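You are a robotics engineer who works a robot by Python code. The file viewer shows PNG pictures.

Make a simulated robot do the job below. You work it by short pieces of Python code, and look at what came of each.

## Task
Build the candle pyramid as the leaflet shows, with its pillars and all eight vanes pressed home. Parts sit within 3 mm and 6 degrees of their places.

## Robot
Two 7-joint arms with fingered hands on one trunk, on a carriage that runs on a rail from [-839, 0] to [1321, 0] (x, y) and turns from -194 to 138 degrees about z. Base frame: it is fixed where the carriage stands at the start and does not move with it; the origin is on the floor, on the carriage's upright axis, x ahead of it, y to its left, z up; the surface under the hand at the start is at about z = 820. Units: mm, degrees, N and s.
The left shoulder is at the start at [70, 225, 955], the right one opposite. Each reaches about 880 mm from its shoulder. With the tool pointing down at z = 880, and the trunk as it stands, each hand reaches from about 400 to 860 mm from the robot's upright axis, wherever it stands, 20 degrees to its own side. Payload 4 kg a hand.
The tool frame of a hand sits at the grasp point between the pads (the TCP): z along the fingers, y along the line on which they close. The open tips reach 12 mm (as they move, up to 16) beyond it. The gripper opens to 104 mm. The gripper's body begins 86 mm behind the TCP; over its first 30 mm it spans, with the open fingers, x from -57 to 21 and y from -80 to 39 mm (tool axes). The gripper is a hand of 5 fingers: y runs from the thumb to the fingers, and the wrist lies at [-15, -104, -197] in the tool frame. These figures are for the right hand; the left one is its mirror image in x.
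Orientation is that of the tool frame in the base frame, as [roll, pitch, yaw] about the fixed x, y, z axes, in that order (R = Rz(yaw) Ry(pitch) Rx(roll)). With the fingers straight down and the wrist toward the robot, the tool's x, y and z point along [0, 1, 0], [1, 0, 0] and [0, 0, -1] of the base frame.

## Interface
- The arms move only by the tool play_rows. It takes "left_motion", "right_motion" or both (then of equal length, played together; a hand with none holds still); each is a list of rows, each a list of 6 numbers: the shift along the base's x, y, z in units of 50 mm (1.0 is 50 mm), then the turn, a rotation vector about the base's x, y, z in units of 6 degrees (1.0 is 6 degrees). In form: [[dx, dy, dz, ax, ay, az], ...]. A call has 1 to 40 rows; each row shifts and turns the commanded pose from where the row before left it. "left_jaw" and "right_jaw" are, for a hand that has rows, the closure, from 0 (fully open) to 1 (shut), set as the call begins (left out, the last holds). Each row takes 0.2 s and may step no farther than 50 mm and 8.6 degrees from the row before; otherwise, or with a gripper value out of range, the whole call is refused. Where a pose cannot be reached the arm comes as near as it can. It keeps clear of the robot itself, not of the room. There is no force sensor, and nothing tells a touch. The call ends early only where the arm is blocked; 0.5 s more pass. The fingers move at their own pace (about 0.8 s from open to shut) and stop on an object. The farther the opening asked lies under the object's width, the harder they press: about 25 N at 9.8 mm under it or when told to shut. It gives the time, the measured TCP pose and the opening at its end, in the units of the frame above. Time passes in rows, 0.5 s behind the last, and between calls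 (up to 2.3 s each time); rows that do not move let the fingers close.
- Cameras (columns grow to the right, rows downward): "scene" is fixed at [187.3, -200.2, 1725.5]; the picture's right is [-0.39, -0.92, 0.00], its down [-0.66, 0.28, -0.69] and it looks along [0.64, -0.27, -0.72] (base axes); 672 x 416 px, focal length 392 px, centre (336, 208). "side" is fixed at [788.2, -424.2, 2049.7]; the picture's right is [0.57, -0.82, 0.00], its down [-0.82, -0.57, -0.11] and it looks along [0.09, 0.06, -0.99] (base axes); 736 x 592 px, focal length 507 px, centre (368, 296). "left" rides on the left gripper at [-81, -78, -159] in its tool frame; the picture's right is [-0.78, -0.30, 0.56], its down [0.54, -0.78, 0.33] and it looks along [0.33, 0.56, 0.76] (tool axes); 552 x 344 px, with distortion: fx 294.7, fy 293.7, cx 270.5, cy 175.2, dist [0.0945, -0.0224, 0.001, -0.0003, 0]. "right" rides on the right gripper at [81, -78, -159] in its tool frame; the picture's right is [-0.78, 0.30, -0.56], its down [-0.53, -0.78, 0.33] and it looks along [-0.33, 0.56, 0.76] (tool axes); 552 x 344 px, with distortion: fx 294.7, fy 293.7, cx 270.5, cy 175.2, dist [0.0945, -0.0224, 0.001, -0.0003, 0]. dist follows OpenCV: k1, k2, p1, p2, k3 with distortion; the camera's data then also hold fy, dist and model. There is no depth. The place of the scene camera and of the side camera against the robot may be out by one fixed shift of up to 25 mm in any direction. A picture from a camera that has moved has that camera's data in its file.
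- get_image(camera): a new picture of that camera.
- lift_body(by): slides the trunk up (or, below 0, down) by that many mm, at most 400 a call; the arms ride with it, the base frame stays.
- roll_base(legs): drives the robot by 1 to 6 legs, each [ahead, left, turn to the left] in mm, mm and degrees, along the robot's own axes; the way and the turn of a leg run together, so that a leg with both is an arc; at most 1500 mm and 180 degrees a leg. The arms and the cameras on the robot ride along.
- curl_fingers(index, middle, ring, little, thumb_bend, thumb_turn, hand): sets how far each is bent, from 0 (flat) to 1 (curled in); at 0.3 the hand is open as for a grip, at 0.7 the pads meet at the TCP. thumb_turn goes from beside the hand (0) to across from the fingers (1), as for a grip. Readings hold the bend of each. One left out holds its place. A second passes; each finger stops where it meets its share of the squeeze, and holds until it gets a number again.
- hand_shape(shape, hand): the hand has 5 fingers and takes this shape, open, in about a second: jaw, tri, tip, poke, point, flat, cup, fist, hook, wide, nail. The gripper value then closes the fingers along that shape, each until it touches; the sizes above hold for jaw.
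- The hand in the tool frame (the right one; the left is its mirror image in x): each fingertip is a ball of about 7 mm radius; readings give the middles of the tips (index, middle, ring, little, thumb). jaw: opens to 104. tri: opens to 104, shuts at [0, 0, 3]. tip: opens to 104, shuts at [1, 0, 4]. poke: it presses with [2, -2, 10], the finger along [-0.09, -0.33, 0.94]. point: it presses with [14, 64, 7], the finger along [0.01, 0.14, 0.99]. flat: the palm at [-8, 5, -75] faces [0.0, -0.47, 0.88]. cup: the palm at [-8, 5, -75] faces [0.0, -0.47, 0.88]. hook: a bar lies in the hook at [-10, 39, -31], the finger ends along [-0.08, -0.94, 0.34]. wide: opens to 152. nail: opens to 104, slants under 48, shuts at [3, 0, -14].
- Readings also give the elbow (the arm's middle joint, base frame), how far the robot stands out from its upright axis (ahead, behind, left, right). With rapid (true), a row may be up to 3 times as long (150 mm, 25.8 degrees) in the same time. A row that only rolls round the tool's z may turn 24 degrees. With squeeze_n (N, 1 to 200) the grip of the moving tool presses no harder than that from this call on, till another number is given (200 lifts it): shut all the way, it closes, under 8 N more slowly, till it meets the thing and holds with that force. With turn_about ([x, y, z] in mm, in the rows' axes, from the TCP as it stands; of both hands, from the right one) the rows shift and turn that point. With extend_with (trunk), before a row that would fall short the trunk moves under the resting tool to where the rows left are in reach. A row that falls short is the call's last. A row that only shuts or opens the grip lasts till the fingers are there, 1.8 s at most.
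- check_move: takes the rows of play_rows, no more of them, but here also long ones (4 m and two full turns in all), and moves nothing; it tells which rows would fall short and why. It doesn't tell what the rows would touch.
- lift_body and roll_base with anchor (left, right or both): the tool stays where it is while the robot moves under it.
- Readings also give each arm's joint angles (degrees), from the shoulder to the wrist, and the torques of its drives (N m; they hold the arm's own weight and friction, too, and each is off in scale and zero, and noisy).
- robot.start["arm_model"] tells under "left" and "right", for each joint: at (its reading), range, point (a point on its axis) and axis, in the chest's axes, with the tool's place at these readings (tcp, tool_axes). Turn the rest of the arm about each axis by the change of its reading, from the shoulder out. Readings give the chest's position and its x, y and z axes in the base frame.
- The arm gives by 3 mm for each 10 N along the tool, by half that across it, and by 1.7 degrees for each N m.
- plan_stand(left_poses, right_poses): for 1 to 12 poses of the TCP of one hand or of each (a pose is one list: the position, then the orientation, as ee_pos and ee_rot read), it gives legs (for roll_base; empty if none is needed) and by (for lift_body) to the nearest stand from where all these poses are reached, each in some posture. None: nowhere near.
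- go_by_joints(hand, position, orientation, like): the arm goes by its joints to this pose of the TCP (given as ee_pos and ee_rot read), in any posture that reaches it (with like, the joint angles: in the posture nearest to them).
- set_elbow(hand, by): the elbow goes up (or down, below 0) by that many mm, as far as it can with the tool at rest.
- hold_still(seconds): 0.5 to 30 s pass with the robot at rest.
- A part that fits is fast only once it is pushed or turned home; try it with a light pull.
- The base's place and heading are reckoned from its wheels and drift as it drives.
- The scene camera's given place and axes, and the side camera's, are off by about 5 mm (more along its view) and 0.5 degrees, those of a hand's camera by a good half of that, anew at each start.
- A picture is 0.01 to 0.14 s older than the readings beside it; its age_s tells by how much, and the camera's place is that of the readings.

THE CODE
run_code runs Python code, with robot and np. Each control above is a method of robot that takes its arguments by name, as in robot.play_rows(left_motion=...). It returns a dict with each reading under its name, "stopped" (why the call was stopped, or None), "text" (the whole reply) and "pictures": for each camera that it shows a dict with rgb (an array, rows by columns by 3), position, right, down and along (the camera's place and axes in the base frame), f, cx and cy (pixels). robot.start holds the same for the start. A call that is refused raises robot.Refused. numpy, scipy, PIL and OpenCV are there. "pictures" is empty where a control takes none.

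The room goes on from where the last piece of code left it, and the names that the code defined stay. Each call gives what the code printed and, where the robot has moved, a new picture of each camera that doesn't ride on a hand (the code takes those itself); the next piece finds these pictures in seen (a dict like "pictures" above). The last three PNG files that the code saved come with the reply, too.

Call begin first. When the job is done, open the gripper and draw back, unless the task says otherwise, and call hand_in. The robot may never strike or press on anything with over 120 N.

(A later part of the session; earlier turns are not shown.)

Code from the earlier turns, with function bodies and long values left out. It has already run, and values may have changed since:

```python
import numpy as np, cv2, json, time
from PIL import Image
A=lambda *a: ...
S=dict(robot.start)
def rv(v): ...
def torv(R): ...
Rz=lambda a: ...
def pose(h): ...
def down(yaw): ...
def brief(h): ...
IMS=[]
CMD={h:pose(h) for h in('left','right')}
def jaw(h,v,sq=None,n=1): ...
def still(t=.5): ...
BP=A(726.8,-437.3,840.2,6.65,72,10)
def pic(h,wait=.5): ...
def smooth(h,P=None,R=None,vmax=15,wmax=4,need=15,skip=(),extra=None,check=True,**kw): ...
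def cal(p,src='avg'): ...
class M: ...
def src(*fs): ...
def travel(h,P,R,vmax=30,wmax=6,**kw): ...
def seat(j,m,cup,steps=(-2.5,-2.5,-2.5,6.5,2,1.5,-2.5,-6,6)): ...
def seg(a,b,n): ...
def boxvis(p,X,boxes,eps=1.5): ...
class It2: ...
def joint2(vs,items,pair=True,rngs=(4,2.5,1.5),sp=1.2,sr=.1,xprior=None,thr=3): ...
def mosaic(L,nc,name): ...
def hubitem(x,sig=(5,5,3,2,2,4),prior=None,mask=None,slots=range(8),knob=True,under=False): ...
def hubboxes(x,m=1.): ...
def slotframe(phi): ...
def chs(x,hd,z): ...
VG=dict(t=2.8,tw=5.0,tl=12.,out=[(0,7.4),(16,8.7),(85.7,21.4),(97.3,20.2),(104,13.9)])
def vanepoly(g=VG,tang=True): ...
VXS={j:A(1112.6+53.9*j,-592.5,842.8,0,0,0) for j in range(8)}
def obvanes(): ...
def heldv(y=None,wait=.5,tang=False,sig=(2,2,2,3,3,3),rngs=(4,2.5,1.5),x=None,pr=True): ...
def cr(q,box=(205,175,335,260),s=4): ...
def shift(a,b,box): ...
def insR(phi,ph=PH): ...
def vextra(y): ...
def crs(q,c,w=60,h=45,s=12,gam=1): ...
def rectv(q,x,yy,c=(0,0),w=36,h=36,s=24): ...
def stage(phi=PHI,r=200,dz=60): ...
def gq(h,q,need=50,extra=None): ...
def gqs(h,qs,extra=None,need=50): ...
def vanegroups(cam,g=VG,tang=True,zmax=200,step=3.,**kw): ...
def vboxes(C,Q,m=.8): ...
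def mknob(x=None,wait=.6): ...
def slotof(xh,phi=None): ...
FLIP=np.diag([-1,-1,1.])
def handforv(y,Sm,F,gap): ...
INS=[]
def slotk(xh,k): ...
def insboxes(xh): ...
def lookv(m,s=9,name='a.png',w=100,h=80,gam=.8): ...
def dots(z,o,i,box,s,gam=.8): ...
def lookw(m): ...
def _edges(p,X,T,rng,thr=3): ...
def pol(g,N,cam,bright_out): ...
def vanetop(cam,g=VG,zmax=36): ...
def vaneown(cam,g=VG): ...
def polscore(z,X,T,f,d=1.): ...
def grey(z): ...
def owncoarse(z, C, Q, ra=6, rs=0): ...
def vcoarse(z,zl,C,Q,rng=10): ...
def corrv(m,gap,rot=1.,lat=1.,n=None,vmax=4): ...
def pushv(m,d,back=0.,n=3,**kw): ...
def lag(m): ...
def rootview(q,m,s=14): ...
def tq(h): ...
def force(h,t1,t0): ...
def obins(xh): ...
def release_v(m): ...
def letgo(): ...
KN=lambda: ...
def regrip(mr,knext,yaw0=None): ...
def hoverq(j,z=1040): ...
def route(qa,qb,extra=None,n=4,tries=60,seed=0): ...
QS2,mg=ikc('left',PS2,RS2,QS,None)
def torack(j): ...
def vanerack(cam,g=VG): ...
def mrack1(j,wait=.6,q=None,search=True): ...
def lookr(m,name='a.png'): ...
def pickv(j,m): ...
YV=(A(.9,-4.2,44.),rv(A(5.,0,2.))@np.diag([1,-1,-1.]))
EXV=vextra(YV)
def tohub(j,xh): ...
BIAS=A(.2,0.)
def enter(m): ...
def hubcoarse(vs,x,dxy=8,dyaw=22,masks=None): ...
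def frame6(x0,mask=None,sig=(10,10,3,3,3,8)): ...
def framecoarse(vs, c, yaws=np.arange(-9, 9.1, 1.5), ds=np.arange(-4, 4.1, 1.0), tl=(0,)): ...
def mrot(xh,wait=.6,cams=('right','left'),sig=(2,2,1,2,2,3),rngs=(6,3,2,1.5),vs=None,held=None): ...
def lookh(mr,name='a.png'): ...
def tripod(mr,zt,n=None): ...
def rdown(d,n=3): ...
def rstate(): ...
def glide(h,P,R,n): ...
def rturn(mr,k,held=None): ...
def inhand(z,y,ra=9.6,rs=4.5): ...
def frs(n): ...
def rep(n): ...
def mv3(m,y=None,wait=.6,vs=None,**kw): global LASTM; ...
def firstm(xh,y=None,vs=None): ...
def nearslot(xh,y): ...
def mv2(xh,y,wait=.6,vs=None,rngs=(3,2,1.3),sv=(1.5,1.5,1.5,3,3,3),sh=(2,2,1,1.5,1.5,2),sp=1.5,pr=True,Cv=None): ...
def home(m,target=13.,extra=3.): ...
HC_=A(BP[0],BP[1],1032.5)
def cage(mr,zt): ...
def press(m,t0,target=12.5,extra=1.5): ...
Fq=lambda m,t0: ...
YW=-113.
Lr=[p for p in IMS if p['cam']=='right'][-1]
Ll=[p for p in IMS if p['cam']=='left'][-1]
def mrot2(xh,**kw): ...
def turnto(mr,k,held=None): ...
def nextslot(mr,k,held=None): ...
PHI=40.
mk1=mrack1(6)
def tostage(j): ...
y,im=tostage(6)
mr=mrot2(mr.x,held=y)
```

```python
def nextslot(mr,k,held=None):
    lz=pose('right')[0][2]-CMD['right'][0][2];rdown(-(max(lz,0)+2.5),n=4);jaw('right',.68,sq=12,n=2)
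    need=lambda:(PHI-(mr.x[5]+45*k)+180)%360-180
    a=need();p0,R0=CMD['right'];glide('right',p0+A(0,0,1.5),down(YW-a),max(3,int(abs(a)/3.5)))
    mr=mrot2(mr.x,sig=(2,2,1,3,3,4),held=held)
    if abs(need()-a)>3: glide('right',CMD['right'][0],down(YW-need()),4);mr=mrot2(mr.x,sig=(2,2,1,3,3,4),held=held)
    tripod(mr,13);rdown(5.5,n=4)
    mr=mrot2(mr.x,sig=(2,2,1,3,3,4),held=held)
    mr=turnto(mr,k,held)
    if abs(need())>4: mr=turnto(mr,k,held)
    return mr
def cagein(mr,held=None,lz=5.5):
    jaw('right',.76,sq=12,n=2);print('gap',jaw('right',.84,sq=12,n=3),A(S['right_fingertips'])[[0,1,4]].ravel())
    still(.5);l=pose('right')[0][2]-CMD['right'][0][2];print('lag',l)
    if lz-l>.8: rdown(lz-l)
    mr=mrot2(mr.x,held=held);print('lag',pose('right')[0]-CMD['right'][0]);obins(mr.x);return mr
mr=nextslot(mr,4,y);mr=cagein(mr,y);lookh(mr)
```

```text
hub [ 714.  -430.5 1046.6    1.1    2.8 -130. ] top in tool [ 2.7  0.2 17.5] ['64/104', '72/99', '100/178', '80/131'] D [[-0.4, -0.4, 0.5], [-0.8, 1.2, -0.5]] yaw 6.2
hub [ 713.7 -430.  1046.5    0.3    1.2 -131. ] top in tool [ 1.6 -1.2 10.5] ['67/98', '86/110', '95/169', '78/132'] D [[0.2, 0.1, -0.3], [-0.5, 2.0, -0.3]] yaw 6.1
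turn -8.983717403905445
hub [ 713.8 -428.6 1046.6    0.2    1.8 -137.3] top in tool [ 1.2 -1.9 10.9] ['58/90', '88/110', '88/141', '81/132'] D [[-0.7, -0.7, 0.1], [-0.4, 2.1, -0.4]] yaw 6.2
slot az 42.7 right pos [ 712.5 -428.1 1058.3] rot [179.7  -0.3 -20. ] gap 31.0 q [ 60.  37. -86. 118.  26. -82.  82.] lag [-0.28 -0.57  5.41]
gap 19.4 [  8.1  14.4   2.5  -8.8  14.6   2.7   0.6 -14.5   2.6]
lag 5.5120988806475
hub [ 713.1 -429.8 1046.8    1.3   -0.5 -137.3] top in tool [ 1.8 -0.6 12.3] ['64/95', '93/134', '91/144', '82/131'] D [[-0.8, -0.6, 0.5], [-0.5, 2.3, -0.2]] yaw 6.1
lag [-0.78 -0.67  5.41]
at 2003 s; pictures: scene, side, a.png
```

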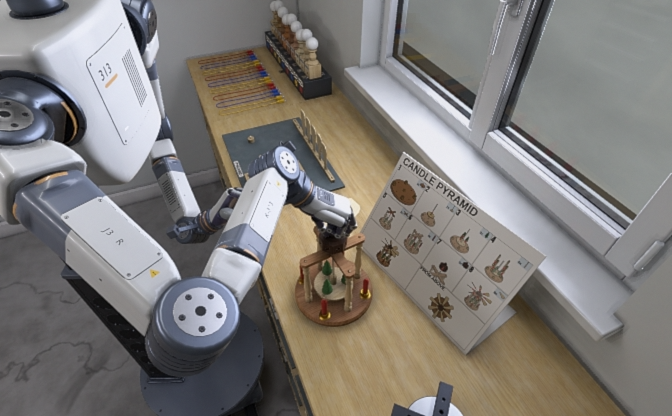

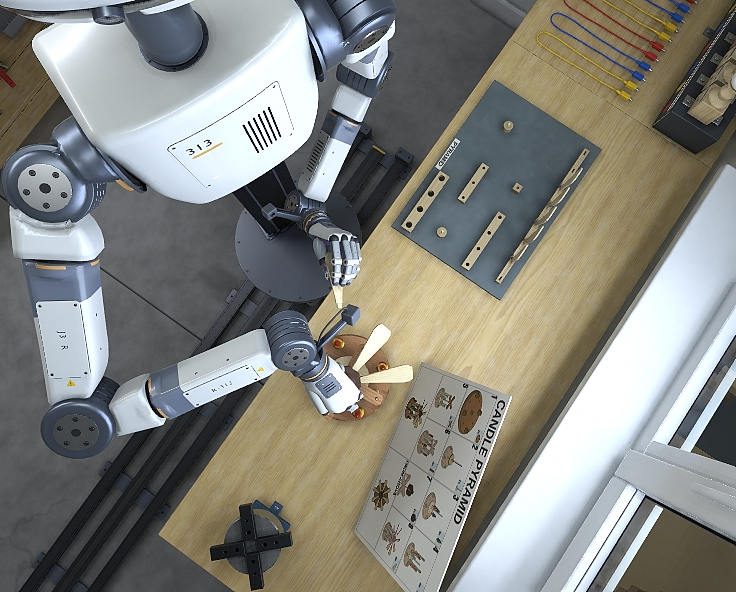

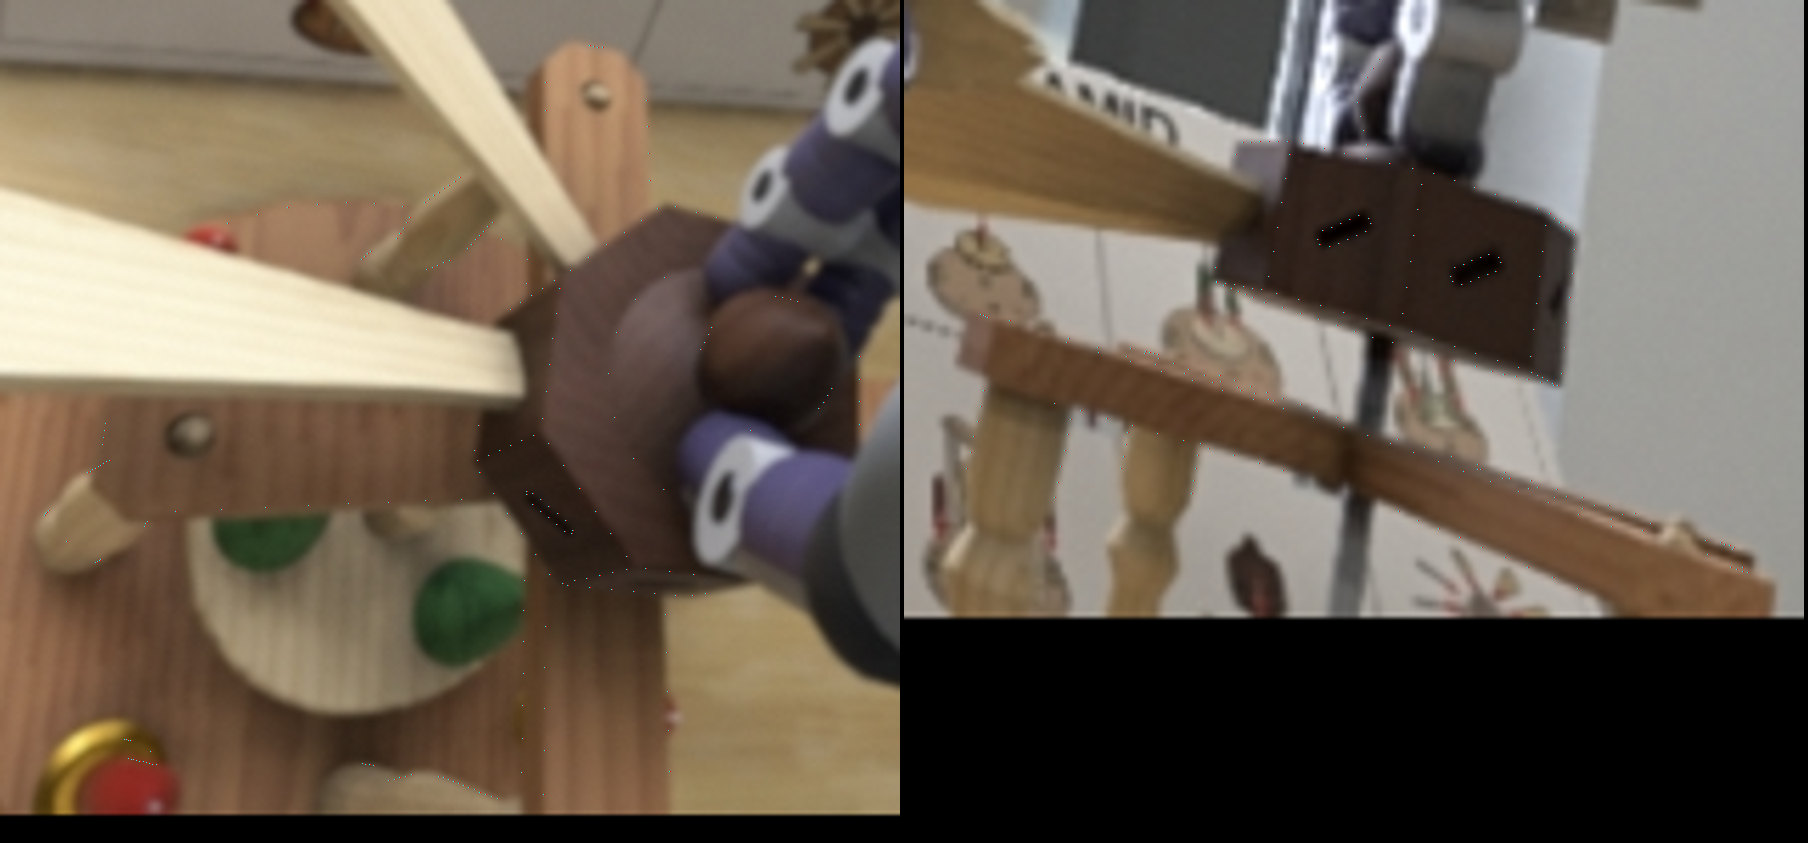

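```python
def enter(m):
    corrv(m,7);m=mv3(m)
    corrv(m,2,rot=.8,n=3);m=mv3(m)
    for i in range(4):
        e=m.e[:2]-BIAS
        if abs(e[0])<1.0 and abs(e[1])<.8 and np.abs(m.w[:2]).max()<1.8 and abs(m.w[2])<2.2 and m.e[2]<4: break
        corrv(m,2,rot=.7,lat=.8,n=2);m=mv3(m)
    else: print('not aligned');return m,False
    corrv(m,-3.5,rot=.5,lat=.8,n=3);m=mv3(m);print('   ',lag(m))
    if -2.4<m.e[2]<-.8 and np.abs(m.e[:2]-BIAS).max()<.7:
        m.w[:2]*=.5;corrv(m,m.e[2]-1.5,rot=1,lat=0,n=3);m=mv3(m);print('   ',lag(m))
    return m,m.e[2]<-2.4
m=nearslot(mr.x,y);m,ok=enter(m);print(ok);lookv(m)
```

```text
left pos [ 824.3 -324.4 1037.2] rot [ 88.4  36.9 -46.9] gap 0.1 q [-12.  10. -57.  86.  45.  76. -13.] (np.float64(69.8), 'w3_4')
final clearances [(8.5, 'xa'), (18.1, 'w3_4'), (19.0, 'PP0')]
search [34.46 -1.8  -0.6   0.75  0.  ] [35.86  1.    0.5 ]
2006.9 e [ 1.74  1.42 16.08] rot [ 1.9  0.1 -0.3] | hub [ 714.  -429.7 1046.6    1.7   -0.8 -137.8] y [ 1.8 -1.8 43.3] [1.4 0.6 1.7] ['73/100', '95/137', '46/48', '40/56']
2008.9 e [-0.66 -0.01  6.72] rot [-0.1 -0.7  0.3] | hub [ 714.3 -428.6 1046.6    2.1   -1.3 -137.2] y [ 1.6 -2.1 43.2] [1.7 0.5 1.2] ['63/95', '82/108', '45/51', '48/56']
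2010.4 e [ 0.58 -0.1   1.7 ] rot [-0.3 -0.3  0.7] | hub [ 714.3 -428.6 1046.6    1.9   -1.3 -137.3] y [ 1.7 -2.3 43.9] [2.2 0.4 0.8] ['55/80', '78/98', '53/53', '46/57']
2012.7 e [-0.14 -0.14 -3.95] rot [-1.1  0.8 -0.9] | hub [ 713.9 -429.  1046.7    2.1   -1.1 -137.3] y [ 2.6 -2.5 44.3] [3.  1.3 1.8] ['52/79', '75/97', '41/46', '40/47']
    lagL [1.27 0.98 0.32] lagR [ 3.32  4.84 -1.36] hub [ 713.86 -428.95]
True
at 2013 s; pictures: scene, side, a.png
```

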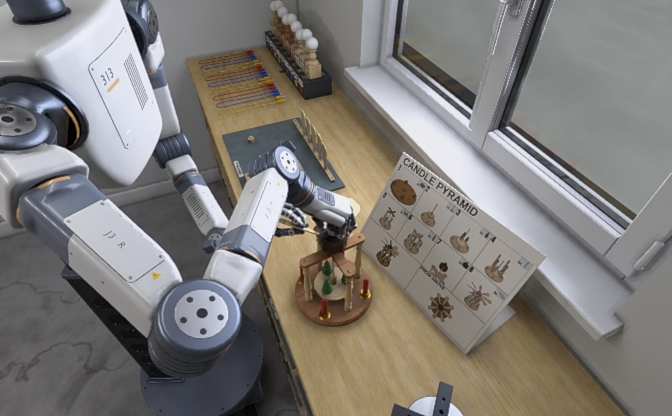

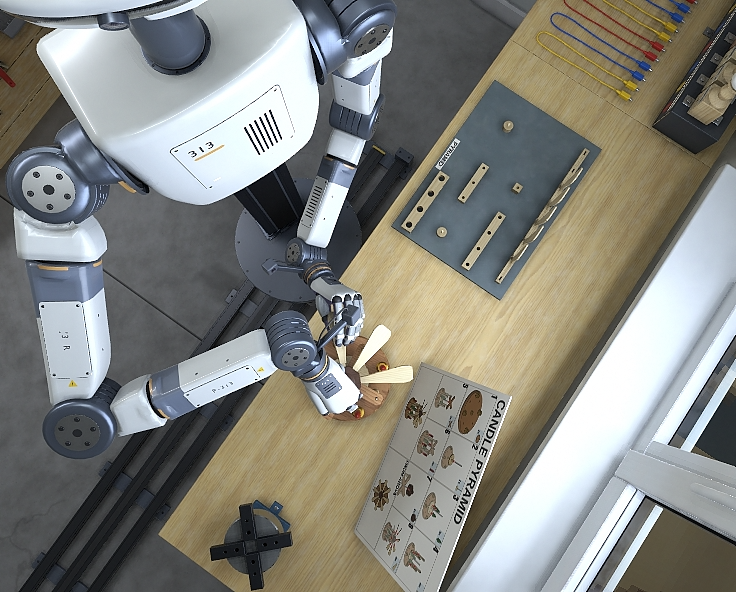

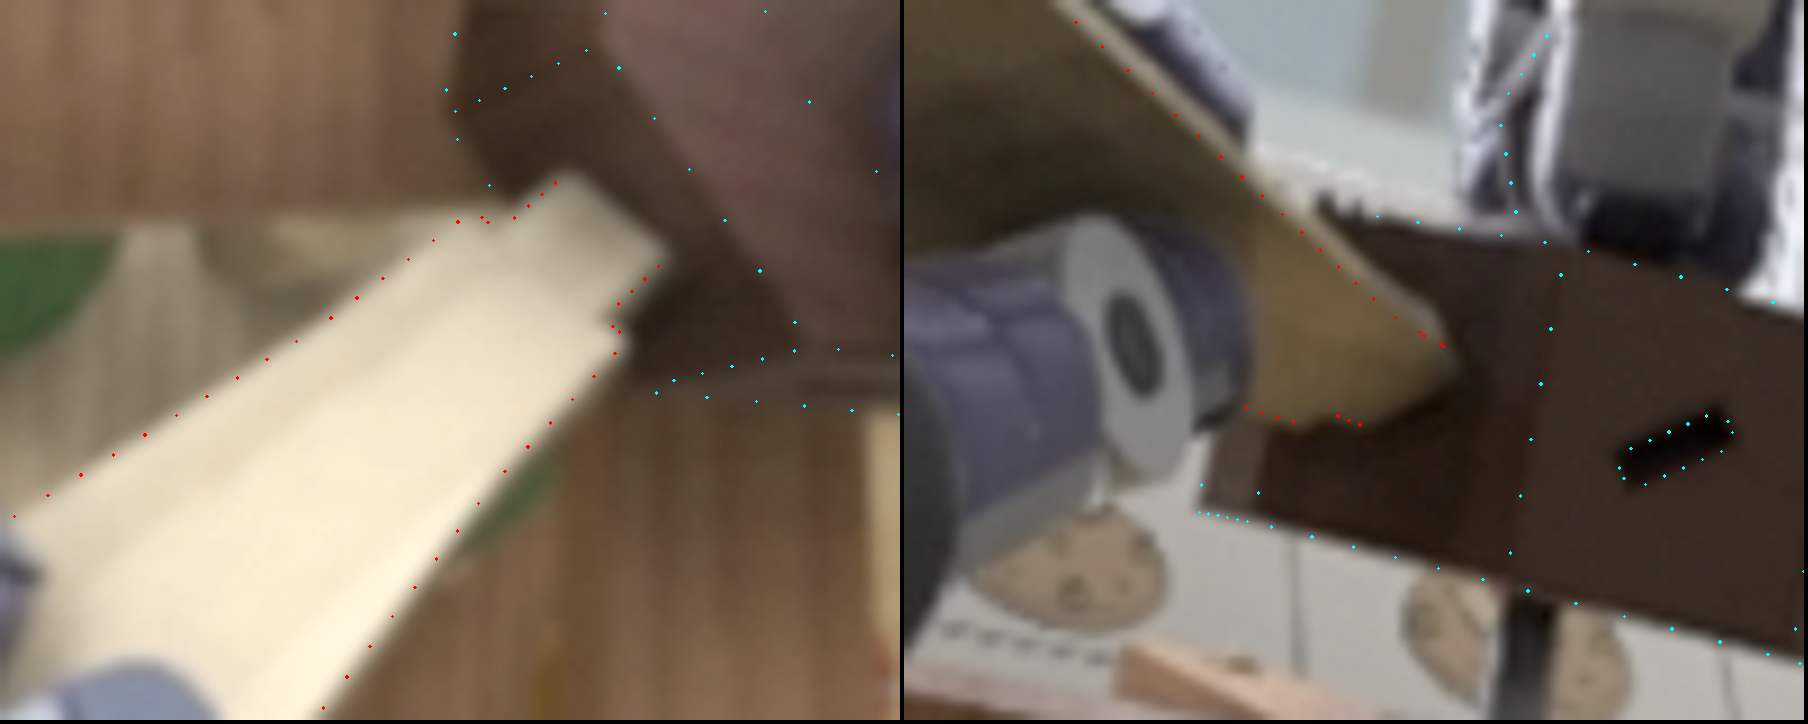

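```python
def press(m,t0,target=13.):
    F=lambda:Fq(m,t0);x0=m.x.copy();dl=dr=0
    for d,b in ((3.5,2),(3,2),(2.5,2),(1.8,1.4),(1.5,1.2),(1.3,1.),(1.2,.9)):
        pushv(m,d,b,n=4);dl+=d;dr+=b
        try: m=mv3(m,wait=.6)
        except RuntimeError: pushv(m,-dl*.7,-dr*.8,n=4);raise
        f=F();print('    F',*f)
        if np.linalg.norm(m.x[:2]-x0[:2])>5.5 or abs(m.x[5]-x0[5])>6: print('hub gives way');break
        if -f[0][2]>target: break
    r1=m.raw[0];fmax=-f[0][2]
    pushv(m,-dl*.75,-dr*.9,n=5);m=mv3(m);f=F();print('    eased F',*f);r2=m.raw[0];ok=False
    for i in range(6):
        pushv(m,-1.5,-.2,n=2);m=mv3(m);f=F();print('    pull F',*f)
        if m.e[2]>-9.: break
        if f[0][2]>2.7: ok=True;break
    r3=m.raw[0]
    if ok: pushv(m,3,.3,n=2)
    mosaic([rootview(r,m) for r in (r1,r2,r3)],3,'b.png');print('pressed with %.1f N, fast:'%fmax,ok);return m,ok
def home(m):
    corrv(m,-7.5,rot=.5,lat=0,n=3);m=mv3(m)
    if m.e[2]>-5.5: print('does not slide in',lag(m));return m,False
    rdown(1.5);jaw('left',1,sq=25,n=2);m=mv3(m);t0=tq('left'),tq('right')
    if m.e[2]>-5: print('came out');return m,False
    pushv(m,m.e[2]+10.5+.5,n=3);m=mv3(m);print('    F',*Fq(m,t0))
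    return press(m,t0)
m,ok=home(m)
```

```text
2014.2 e [-0.06  0.72 -6.2 ] rot [ 0.4  0.4 -1.4] | hub [ 713.6 -429.4 1046.2    2.2   -0.9 -136.9] y [ 2.  -1.3 43.5] [1.5 0.9 2.6] ['52/77', '75/96', '41/42', '37/44']
2017.2 e [ 0.2  -0.3  -9.23] rot [-1.1 -2.8 -0.7] | hub [ 714.9 -429.  1046.2    1.8   -1.1 -137. ] y [ 1.4 -2.3 45. ] [ 3.3 -2.4  2.2] ['56/80', '77/97', '30/38', '43/43']
2018.8 e [  0.3   -0.32 -11.26] rot [-1.1 -2.5 -0.2] | hub [ 714.5 -429.4 1046.2    1.7   -1.  -137. ] y [ 1.4 -2.3 44.9] [ 3.1 -2.1  1.8] ['51/80', '76/97', '29/34', '40/42']
    F [ 0.32 -0.61 -1.02] [-0.02 -0.09  0.01]
2020.3 e [  0.14  -0.03 -11.4 ] rot [-0.4 -0.5 -0.8] | hub [ 714.4 -429.9 1046.2    3.1   -0.8 -136.5] y [ 0.6 -2.5 43.4] [2.7 0.7 1.1] ['56/81', '69/95', '30/32', '39/41']
    F [ 1.23 -0.3  -2.93] [-0.21 -0.3   2.41]
2022.2 e [ 0.22  0.62 -9.88] rot [ 0.  -0.3 -2.8] | hub [ 713.6 -431.2 1046.5    4.3    0.7 -136.8] y [ 1.7 -1.1 42.7] [2.3 0.7 1.1] ['55/80', '74/97', '32/33', '35/43']
    F [ 0.62 -0.48 -7.87] [ 0.99 -0.27  5.84]
2024.2 e [  0.26   0.05 -11.14] rot [-0.7 -0.2 -0.9] | hub [ 714.2 -431.  1046.2    2.4   -0.2 -136.7] y [ 2.1 -1.4 43. ] [2.3 0.3 1.3] ['48/79', '61/94', '30/31', '40/43']
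    F [  1.25   0.23 -11.18] [-1.62 -1.09  9.34]
2026.1 e [  0.15  -0.44 -11.49] rot [-0.9 -0.7 -0.4] | hub [ 714.2 -431.7 1046.1    1.5   -0.2 -136.4] y [ 2.1 -0.6 44.8] [ 2.  -0.4  1.5] ['58/80', '79/93', '26/31', '42/42']
    F [  1.21   1.4  -13.48] [-2.45 -0.58 11.81]
2028.3 e [  0.14   0.09 -11.62] rot [-0.6 -0.5 -0.2] | hub [ 714.8 -430.6 1045.9    2.3   -0.5 -137.7] y [ 1.  -2.1 43.3] [ 3.  -0.6  1.1] ['53/80', '68/94', '30/32', '38/41']
    eased F [ 0.13 -0.93 -4.44] [ 1.68 -0.12  2.24]
2030.8 e [  0.06  -0.17 -11.68] rot [-0.7 -0.5  0.3] | hub [ 714.4 -428.8 1045.7    1.5   -1.4 -139.1] y [ 1.  -2.4 44.9] [ 4.1 -1.9  1.7] ['55/78', '77/95', '29/32', '39/41']
    pull F [ 1.23  1.01 -1.98] [0.13 0.42 0.83]
2032.5 e [  0.19  -0.14 -11.66] rot [-1.  -0.4  0.3] | hub [ 714.2 -428.7 1045.6    1.8   -1.2 -139.1] y [ 0.8 -3.  44.4] [ 4.3 -1.5  1.4] ['53/80', '75/96', '28/32', '40/41']
    pull F [ 1.07 -0.52  0.2 ] [-1.52 -0.46 -0.3 ]
2034.7 e [ 0.29  0.72 -6.25] rot [ 1.6 -2.  -2.8] | hub [ 713.8 -430.5 1045.4    3.9   -1.4 -137.9] y [ 0.7 -1.2 42.7] [ 2.3 -1.2  3. ] ['57/80', '73/126', '40/41', '37/45']
    pull F [ 1.26 -0.74 -0.41] [ 0.19 -0.63 -0.19]
pressed with 13.5 N, fast: False
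at 2035 s; pictures: scene, side, b.png
```

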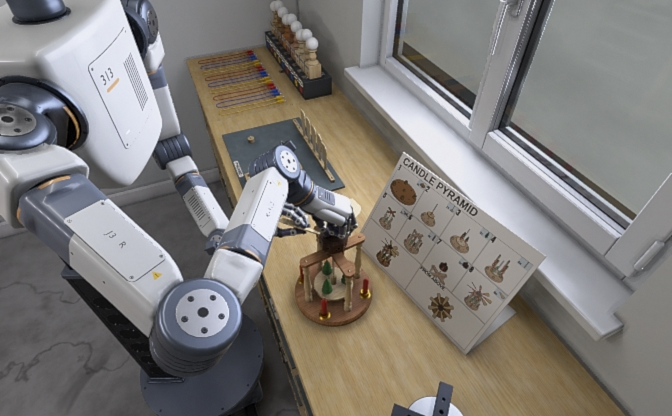

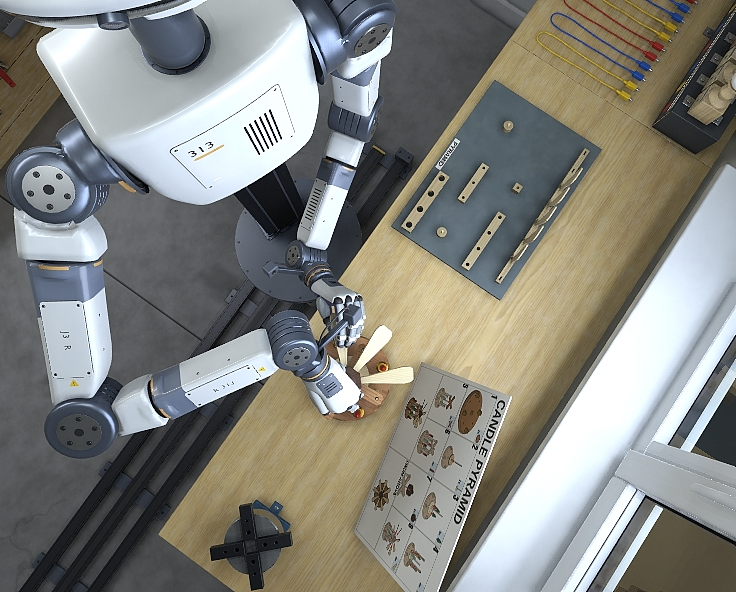

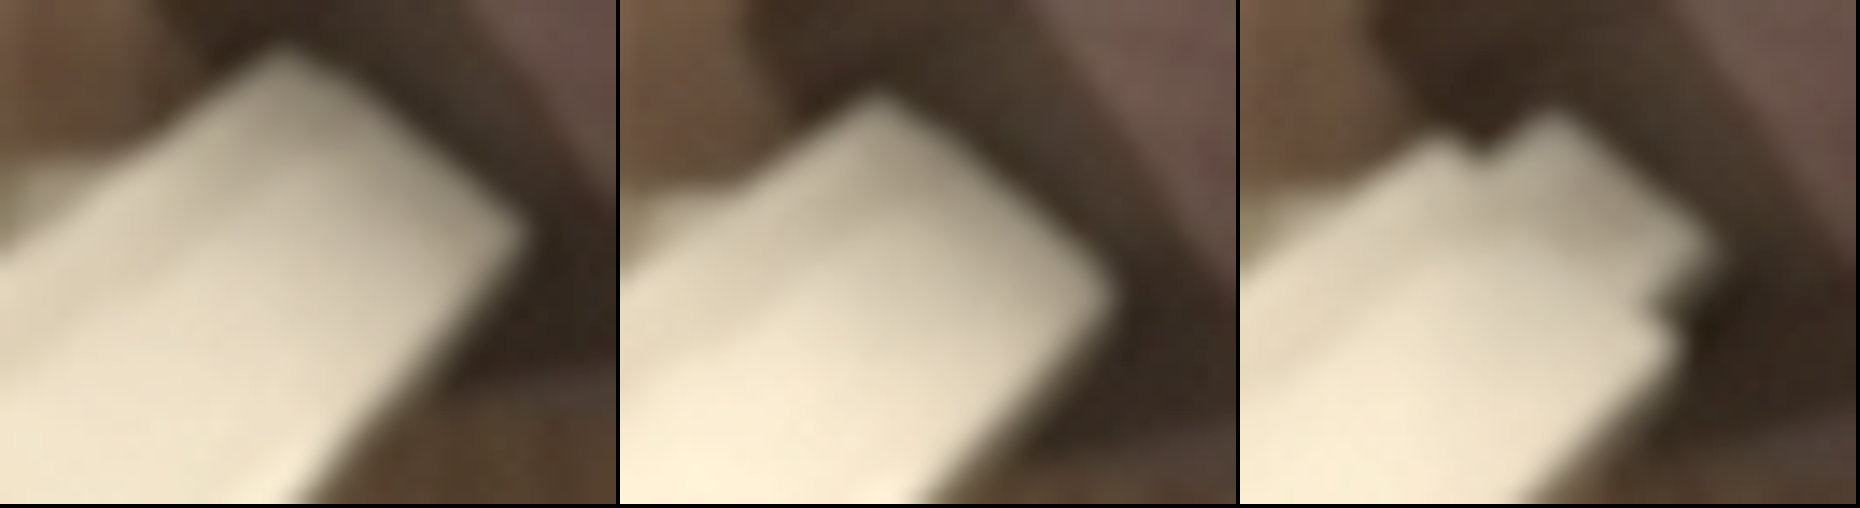

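```python
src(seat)
def blade(cam,g=VG,lit=None,z0=3):
    s=np.sign(cam[1]);b=s*g['t']/2;w=lambda z:np.interp(z,*zip(*g['out']));G=[];lit=(s<0) if lit is None else lit
    for sx in (-1,1):
        for a,c,n in((z0,11,4),(15,84,20),(87.5,96,4),(98.3,103,3)):
            e=seg((sx*w(a),b,a),(sx*w(c),b,c),n);N=A(sx,0,(w(a)-w(c))/(c-a));near=(cam-e[0][0])@N>0
            G.append(pol(e,N,cam,False) if lit else (pol(e,N,cam,True) if near and sx<0 else e))
    e=seg((-12,b,104),(12,b,104),8);G.append(pol(e,(0,0,1),cam,False) if lit else e)
    return G
def fitins(vs,xh,ks,held=None,rngs=(7,4,2.5,1.5),free=False,w0=None):
    hb=[] if held is None else vboxes(vs[-1]['T'][0]+vs[-1]['T'][1]@held[0],vs[-1]['T'][1]@held[1],4)
    H=hubitem(xh,(2,2,1,2,2,3),slots=[k for k in range(8) if k not in INS],mask=lambda z,X,s:boxvis(z,X,insboxes(s['h'])+hb,.1));H.occ=[];its=[H];PS={}
    for k in ks:
        Sm,F=slotk(xh,k)
        def ps(x,Sm=Sm,F=F): return Sm+F@x[:3],F@rv(x[3:6])@FLIP
        def mk(z,X,s,k=k):
            B=hubboxes(s['h'],.5)+hb
            for j in INS:
                if j!=k: B+=vboxes(*slotk(s['h'],j),2)[1:]
            return boxvis(z,X,B,.1)
        I=It2('k%d'%k,np.zeros(6),local=lambda x,z,ps=ps:blade(ps(x)[1].T@(z['position']-ps(x)[0])),pose=ps,prior=lambda x:x/A(.3,.3,1.5 if free else .3,3,3,1.),mask=mk,gate=.3,sig=.3);I.occ=[];its.append(I);PS[k]=ps
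    v2,o=joint2(vs,its,rngs=rngs,sp=.3,sr=.05,thr=2,pair=len(vs)==2);print('hub',o['h'].round(1))
    for k in ks:
        Sm,F=slotk(o['h'],k);C,Q=PS[k](o['k%d'%k]);print(' vane',k,'root',F.T@(C-Sm),'rot',(F.T@torv(Q@(F@FLIP).T)).round(1),[v for n,v in o['inl'].items() if n.endswith('k%d'%k)])
    m=M();m.vs=v2;m.o=o;m.x=o['h'];return m
mi=fitins(mr.vs,mr.x,[2,3],held=y)
mosaic([dots(mi.vs[0],mi.o,0,(0,60,330,344),3,1),dots(mi.vs[1],mi.o,1,(230,170,440,320),4,1)],2,'a.png')
```

```text
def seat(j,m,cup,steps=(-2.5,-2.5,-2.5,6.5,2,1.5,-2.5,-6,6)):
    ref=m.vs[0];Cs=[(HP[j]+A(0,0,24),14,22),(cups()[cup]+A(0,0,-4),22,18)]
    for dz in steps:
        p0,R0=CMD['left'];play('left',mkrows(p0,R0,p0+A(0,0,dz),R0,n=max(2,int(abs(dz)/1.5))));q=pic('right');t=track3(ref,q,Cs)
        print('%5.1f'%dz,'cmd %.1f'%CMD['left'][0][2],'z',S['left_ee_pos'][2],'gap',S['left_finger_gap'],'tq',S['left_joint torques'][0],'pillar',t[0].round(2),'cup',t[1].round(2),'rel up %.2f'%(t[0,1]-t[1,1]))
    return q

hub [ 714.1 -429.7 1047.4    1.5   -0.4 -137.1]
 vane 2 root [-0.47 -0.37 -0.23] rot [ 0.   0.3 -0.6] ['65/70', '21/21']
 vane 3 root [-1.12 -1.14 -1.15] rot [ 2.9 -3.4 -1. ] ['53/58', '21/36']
at 2035 s; pictures: a.png
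```

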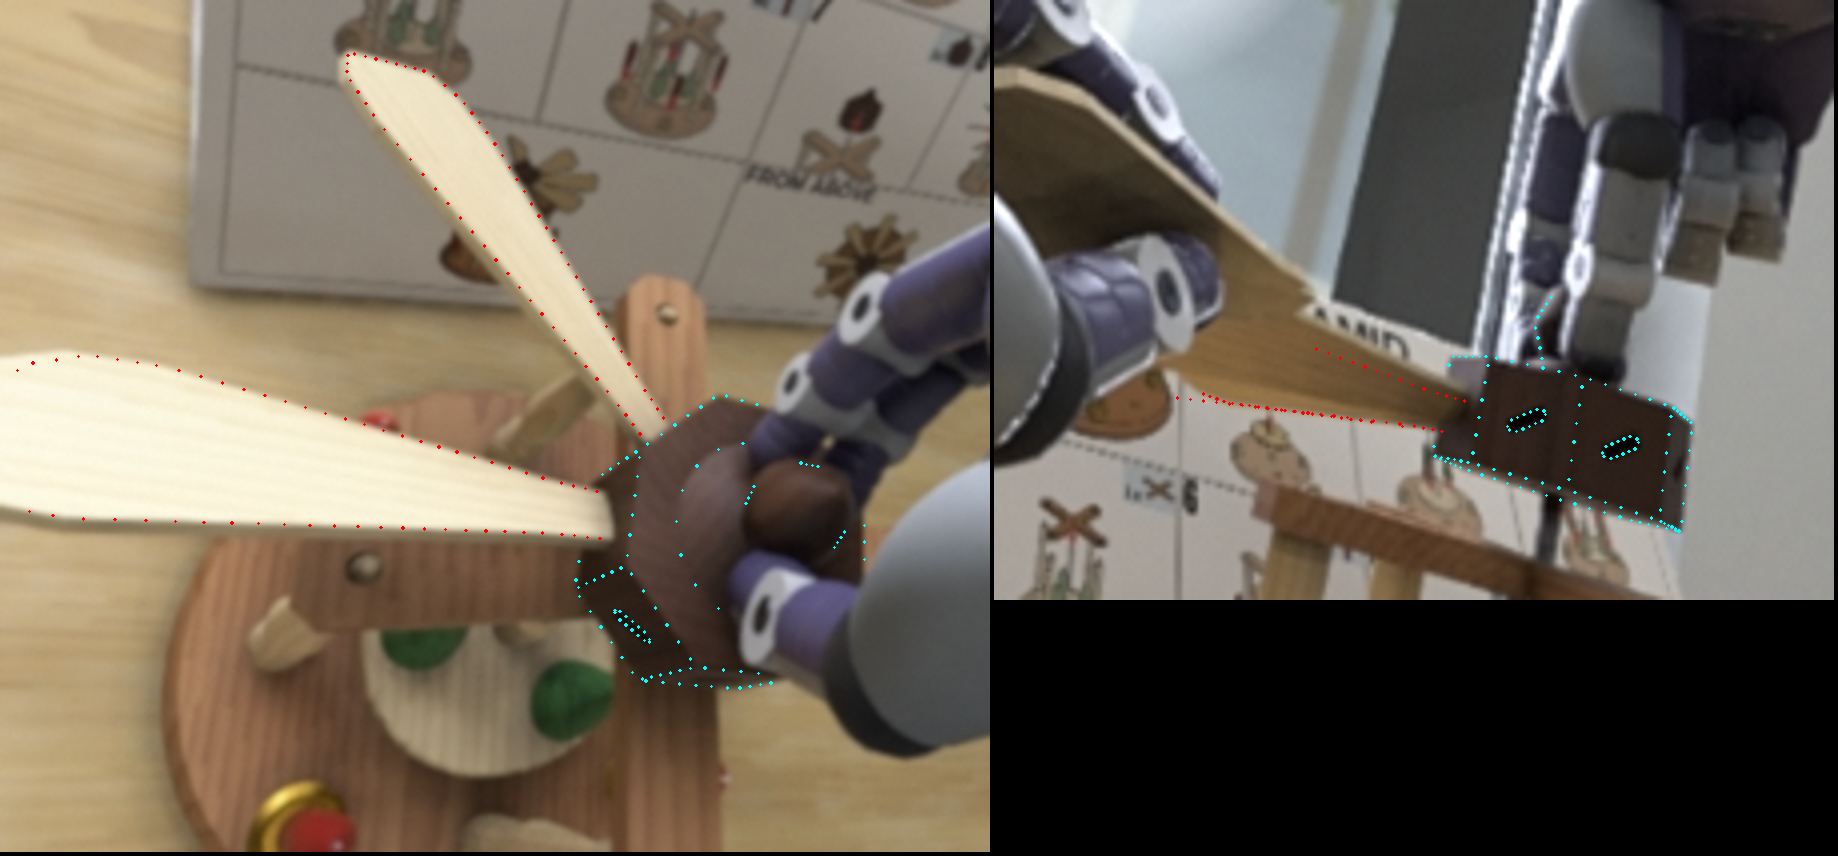

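```python
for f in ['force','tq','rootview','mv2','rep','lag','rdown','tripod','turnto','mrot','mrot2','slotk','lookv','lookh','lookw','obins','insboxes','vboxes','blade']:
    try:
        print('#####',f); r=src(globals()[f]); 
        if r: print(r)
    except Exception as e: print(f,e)
print(VG,BIAS)
m=mv3(m)
mosaic([rootview(r,m) for r in m.raw],2,'b.png')
```

```text
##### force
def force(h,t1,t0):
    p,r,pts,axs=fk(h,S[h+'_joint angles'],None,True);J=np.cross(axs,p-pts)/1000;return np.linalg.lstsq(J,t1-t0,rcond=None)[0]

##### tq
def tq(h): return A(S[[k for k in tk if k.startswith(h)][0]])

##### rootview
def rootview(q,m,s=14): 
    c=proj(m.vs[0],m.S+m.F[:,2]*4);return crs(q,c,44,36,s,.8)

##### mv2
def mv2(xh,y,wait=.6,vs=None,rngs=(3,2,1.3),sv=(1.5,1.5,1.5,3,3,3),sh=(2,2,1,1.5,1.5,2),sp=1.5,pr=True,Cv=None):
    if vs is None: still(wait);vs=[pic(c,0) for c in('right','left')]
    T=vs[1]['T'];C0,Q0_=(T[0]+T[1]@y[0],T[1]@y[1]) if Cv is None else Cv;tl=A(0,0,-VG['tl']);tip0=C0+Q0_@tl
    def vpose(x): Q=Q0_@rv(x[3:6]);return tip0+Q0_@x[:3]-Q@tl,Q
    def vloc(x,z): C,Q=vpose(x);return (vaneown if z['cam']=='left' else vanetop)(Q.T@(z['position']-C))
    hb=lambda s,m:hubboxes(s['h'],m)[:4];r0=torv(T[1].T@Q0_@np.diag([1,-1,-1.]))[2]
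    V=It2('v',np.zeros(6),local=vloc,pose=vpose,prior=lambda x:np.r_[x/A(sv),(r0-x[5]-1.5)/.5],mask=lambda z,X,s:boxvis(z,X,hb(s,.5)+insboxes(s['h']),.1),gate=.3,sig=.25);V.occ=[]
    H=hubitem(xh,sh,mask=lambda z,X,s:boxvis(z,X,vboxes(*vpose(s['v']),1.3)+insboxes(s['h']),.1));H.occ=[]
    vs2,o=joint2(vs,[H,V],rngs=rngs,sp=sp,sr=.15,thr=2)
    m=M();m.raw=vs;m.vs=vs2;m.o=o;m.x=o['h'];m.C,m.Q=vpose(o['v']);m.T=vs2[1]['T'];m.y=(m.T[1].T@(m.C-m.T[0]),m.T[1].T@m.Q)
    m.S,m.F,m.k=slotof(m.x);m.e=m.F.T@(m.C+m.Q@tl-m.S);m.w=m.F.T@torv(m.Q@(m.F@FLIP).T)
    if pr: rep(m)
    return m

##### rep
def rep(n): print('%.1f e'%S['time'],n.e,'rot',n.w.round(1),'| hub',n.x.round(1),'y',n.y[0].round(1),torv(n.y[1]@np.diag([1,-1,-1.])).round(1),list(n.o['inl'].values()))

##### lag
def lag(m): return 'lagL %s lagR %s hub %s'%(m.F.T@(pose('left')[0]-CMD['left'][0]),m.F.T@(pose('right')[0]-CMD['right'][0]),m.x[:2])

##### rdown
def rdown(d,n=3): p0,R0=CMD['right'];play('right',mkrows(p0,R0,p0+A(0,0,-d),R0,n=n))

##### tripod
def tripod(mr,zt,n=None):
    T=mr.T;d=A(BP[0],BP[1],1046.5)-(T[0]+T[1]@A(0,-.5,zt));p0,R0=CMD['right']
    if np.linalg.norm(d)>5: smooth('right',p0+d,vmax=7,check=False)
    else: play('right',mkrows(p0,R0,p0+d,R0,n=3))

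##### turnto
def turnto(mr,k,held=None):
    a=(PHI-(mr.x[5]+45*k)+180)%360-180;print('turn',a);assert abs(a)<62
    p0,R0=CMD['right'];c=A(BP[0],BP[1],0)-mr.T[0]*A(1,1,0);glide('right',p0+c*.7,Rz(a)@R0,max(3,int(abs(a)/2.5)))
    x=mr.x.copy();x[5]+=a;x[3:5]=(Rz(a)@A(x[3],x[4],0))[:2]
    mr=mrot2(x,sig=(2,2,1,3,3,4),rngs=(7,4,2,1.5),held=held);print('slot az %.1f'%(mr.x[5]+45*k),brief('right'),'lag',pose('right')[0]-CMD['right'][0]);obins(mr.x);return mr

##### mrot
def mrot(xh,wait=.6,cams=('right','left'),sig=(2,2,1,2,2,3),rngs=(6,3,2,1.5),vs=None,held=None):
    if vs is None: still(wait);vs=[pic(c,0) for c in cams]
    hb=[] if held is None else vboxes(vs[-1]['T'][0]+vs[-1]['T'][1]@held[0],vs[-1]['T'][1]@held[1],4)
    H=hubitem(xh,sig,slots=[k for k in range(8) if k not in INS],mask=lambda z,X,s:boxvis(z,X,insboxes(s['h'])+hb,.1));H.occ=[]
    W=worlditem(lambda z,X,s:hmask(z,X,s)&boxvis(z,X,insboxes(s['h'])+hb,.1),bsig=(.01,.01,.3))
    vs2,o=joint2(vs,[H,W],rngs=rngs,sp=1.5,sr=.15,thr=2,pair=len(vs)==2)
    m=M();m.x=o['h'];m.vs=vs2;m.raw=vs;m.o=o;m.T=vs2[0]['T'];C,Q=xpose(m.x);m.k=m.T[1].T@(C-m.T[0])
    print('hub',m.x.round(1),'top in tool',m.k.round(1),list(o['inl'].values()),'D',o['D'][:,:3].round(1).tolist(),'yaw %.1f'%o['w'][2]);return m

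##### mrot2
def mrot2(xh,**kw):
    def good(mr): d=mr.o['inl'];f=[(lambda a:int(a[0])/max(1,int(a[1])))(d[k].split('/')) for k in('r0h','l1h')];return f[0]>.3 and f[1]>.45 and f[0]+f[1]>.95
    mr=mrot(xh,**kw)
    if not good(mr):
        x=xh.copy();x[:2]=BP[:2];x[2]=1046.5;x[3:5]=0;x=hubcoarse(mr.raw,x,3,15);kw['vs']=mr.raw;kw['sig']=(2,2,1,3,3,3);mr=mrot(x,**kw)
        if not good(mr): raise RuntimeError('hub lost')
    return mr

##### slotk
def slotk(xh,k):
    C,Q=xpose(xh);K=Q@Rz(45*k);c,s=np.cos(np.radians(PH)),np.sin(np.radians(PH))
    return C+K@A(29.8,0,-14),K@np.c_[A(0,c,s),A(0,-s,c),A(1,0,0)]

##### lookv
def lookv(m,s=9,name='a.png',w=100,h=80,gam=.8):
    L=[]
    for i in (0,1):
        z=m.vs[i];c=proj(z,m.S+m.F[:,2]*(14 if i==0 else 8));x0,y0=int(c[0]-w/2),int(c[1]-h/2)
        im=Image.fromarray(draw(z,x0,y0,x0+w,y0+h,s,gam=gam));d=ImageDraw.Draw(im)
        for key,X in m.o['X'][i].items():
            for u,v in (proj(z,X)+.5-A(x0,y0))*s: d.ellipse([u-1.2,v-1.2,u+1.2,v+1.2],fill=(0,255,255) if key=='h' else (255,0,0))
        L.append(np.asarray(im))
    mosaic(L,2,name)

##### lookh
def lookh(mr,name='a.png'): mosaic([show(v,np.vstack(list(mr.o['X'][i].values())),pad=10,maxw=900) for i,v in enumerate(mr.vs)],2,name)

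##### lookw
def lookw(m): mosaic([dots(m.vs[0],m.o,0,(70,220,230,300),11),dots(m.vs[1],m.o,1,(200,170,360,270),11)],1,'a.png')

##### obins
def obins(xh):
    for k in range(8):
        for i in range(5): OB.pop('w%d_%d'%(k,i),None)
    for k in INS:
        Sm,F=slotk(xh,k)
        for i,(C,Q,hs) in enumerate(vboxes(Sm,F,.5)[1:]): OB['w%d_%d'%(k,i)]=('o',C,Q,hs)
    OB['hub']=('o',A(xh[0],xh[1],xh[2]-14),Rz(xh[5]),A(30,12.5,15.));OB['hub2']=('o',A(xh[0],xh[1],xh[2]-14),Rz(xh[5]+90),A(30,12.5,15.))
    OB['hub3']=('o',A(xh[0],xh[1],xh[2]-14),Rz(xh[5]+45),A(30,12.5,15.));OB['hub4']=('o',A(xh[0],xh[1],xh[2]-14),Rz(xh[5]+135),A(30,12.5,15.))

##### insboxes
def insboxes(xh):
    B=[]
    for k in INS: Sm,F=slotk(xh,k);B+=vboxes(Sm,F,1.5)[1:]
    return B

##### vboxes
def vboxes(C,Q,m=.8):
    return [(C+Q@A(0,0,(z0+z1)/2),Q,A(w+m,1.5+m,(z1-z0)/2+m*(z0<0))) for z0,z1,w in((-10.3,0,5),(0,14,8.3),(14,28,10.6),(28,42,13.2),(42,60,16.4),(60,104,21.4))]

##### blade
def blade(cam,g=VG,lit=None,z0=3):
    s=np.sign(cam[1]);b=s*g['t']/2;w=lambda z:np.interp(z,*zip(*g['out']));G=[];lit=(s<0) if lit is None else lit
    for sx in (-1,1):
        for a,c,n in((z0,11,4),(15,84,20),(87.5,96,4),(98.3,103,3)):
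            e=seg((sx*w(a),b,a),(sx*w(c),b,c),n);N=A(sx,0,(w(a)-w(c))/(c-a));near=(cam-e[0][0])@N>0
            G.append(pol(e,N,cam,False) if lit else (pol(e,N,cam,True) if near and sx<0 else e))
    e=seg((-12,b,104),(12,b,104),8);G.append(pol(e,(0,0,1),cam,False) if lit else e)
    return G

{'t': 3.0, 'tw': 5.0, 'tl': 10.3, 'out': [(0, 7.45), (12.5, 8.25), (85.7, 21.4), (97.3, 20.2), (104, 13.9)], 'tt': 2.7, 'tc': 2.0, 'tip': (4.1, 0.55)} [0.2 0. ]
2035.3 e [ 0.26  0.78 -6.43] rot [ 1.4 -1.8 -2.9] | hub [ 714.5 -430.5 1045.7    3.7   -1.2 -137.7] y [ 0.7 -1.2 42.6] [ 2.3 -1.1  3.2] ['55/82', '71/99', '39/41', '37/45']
at 2035 s; pictures: scene, side, b.png
```

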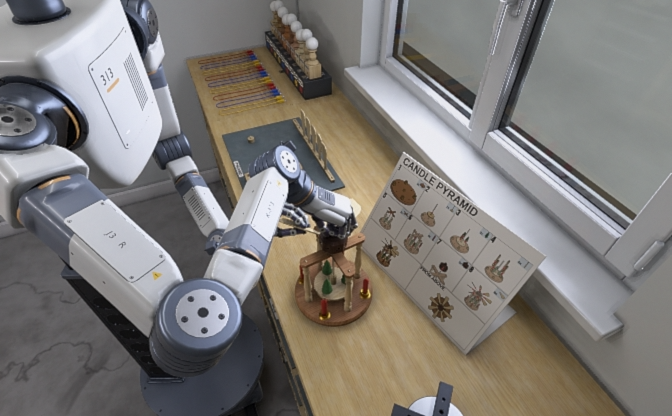

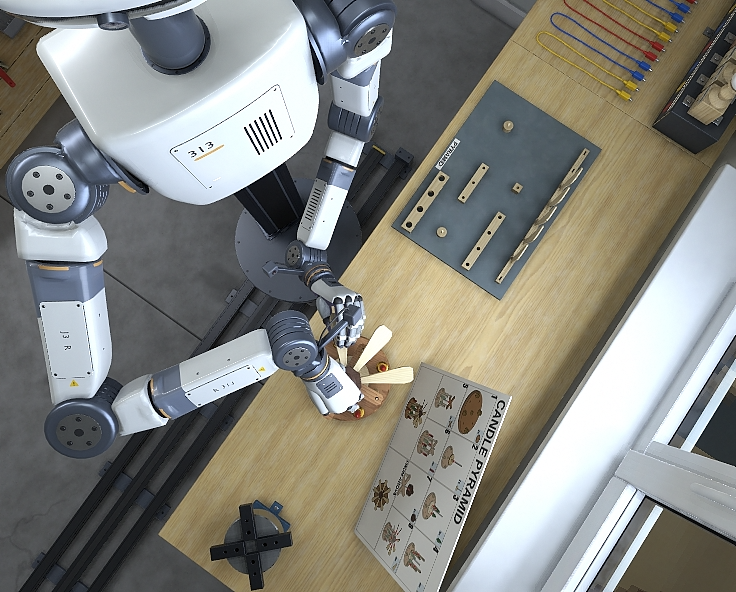

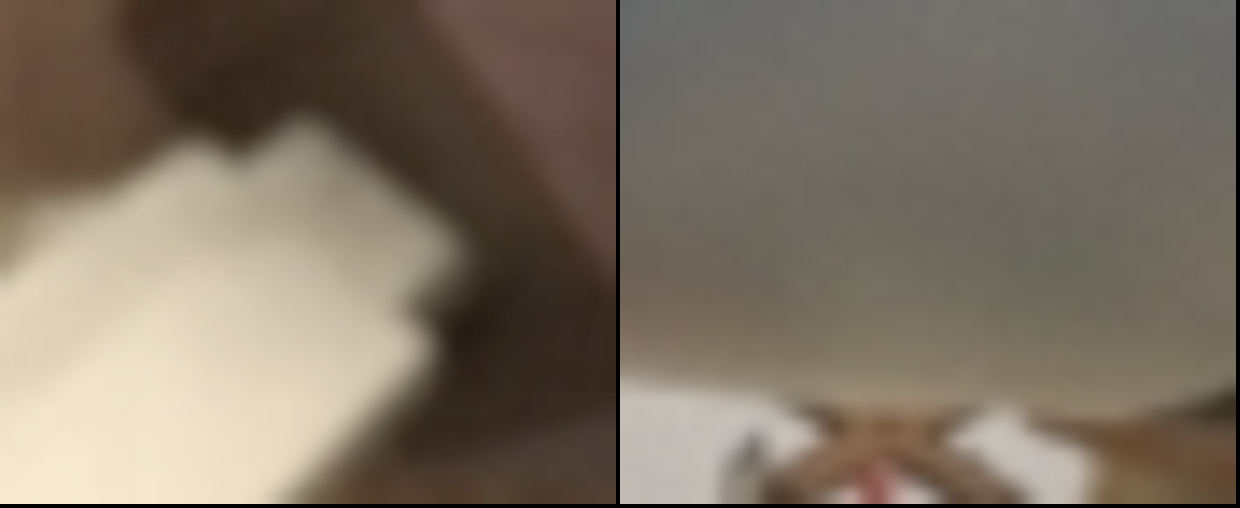

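```python
mosaic([np.asarray(Image.fromarray(r['rgb']).resize((1104*4//3,688*4//3),Image.BICUBIC)) for r in m.raw],1,'a.png')
print(lag(m));print(brief('left'),brief('right'))
```

```text
lagL [-1.    1.89 -0.15] lagR [ 2.75  6.56 -1.16] hub [ 714.51 -430.49]
left pos [ 771.6 -377.7 1035.5] rot [ 90.1  37.1 -46.2] gap 0.0 q [ -5.   4. -55.  78.  48.  71. -12.] right pos [ 712.9 -429.8 1058.2] rot [179.2  -0.1 -20.2] gap 18.1 q [ 61.  37. -85. 118.  27. -83.  81.]
at 2035 s; pictures: a.png
```

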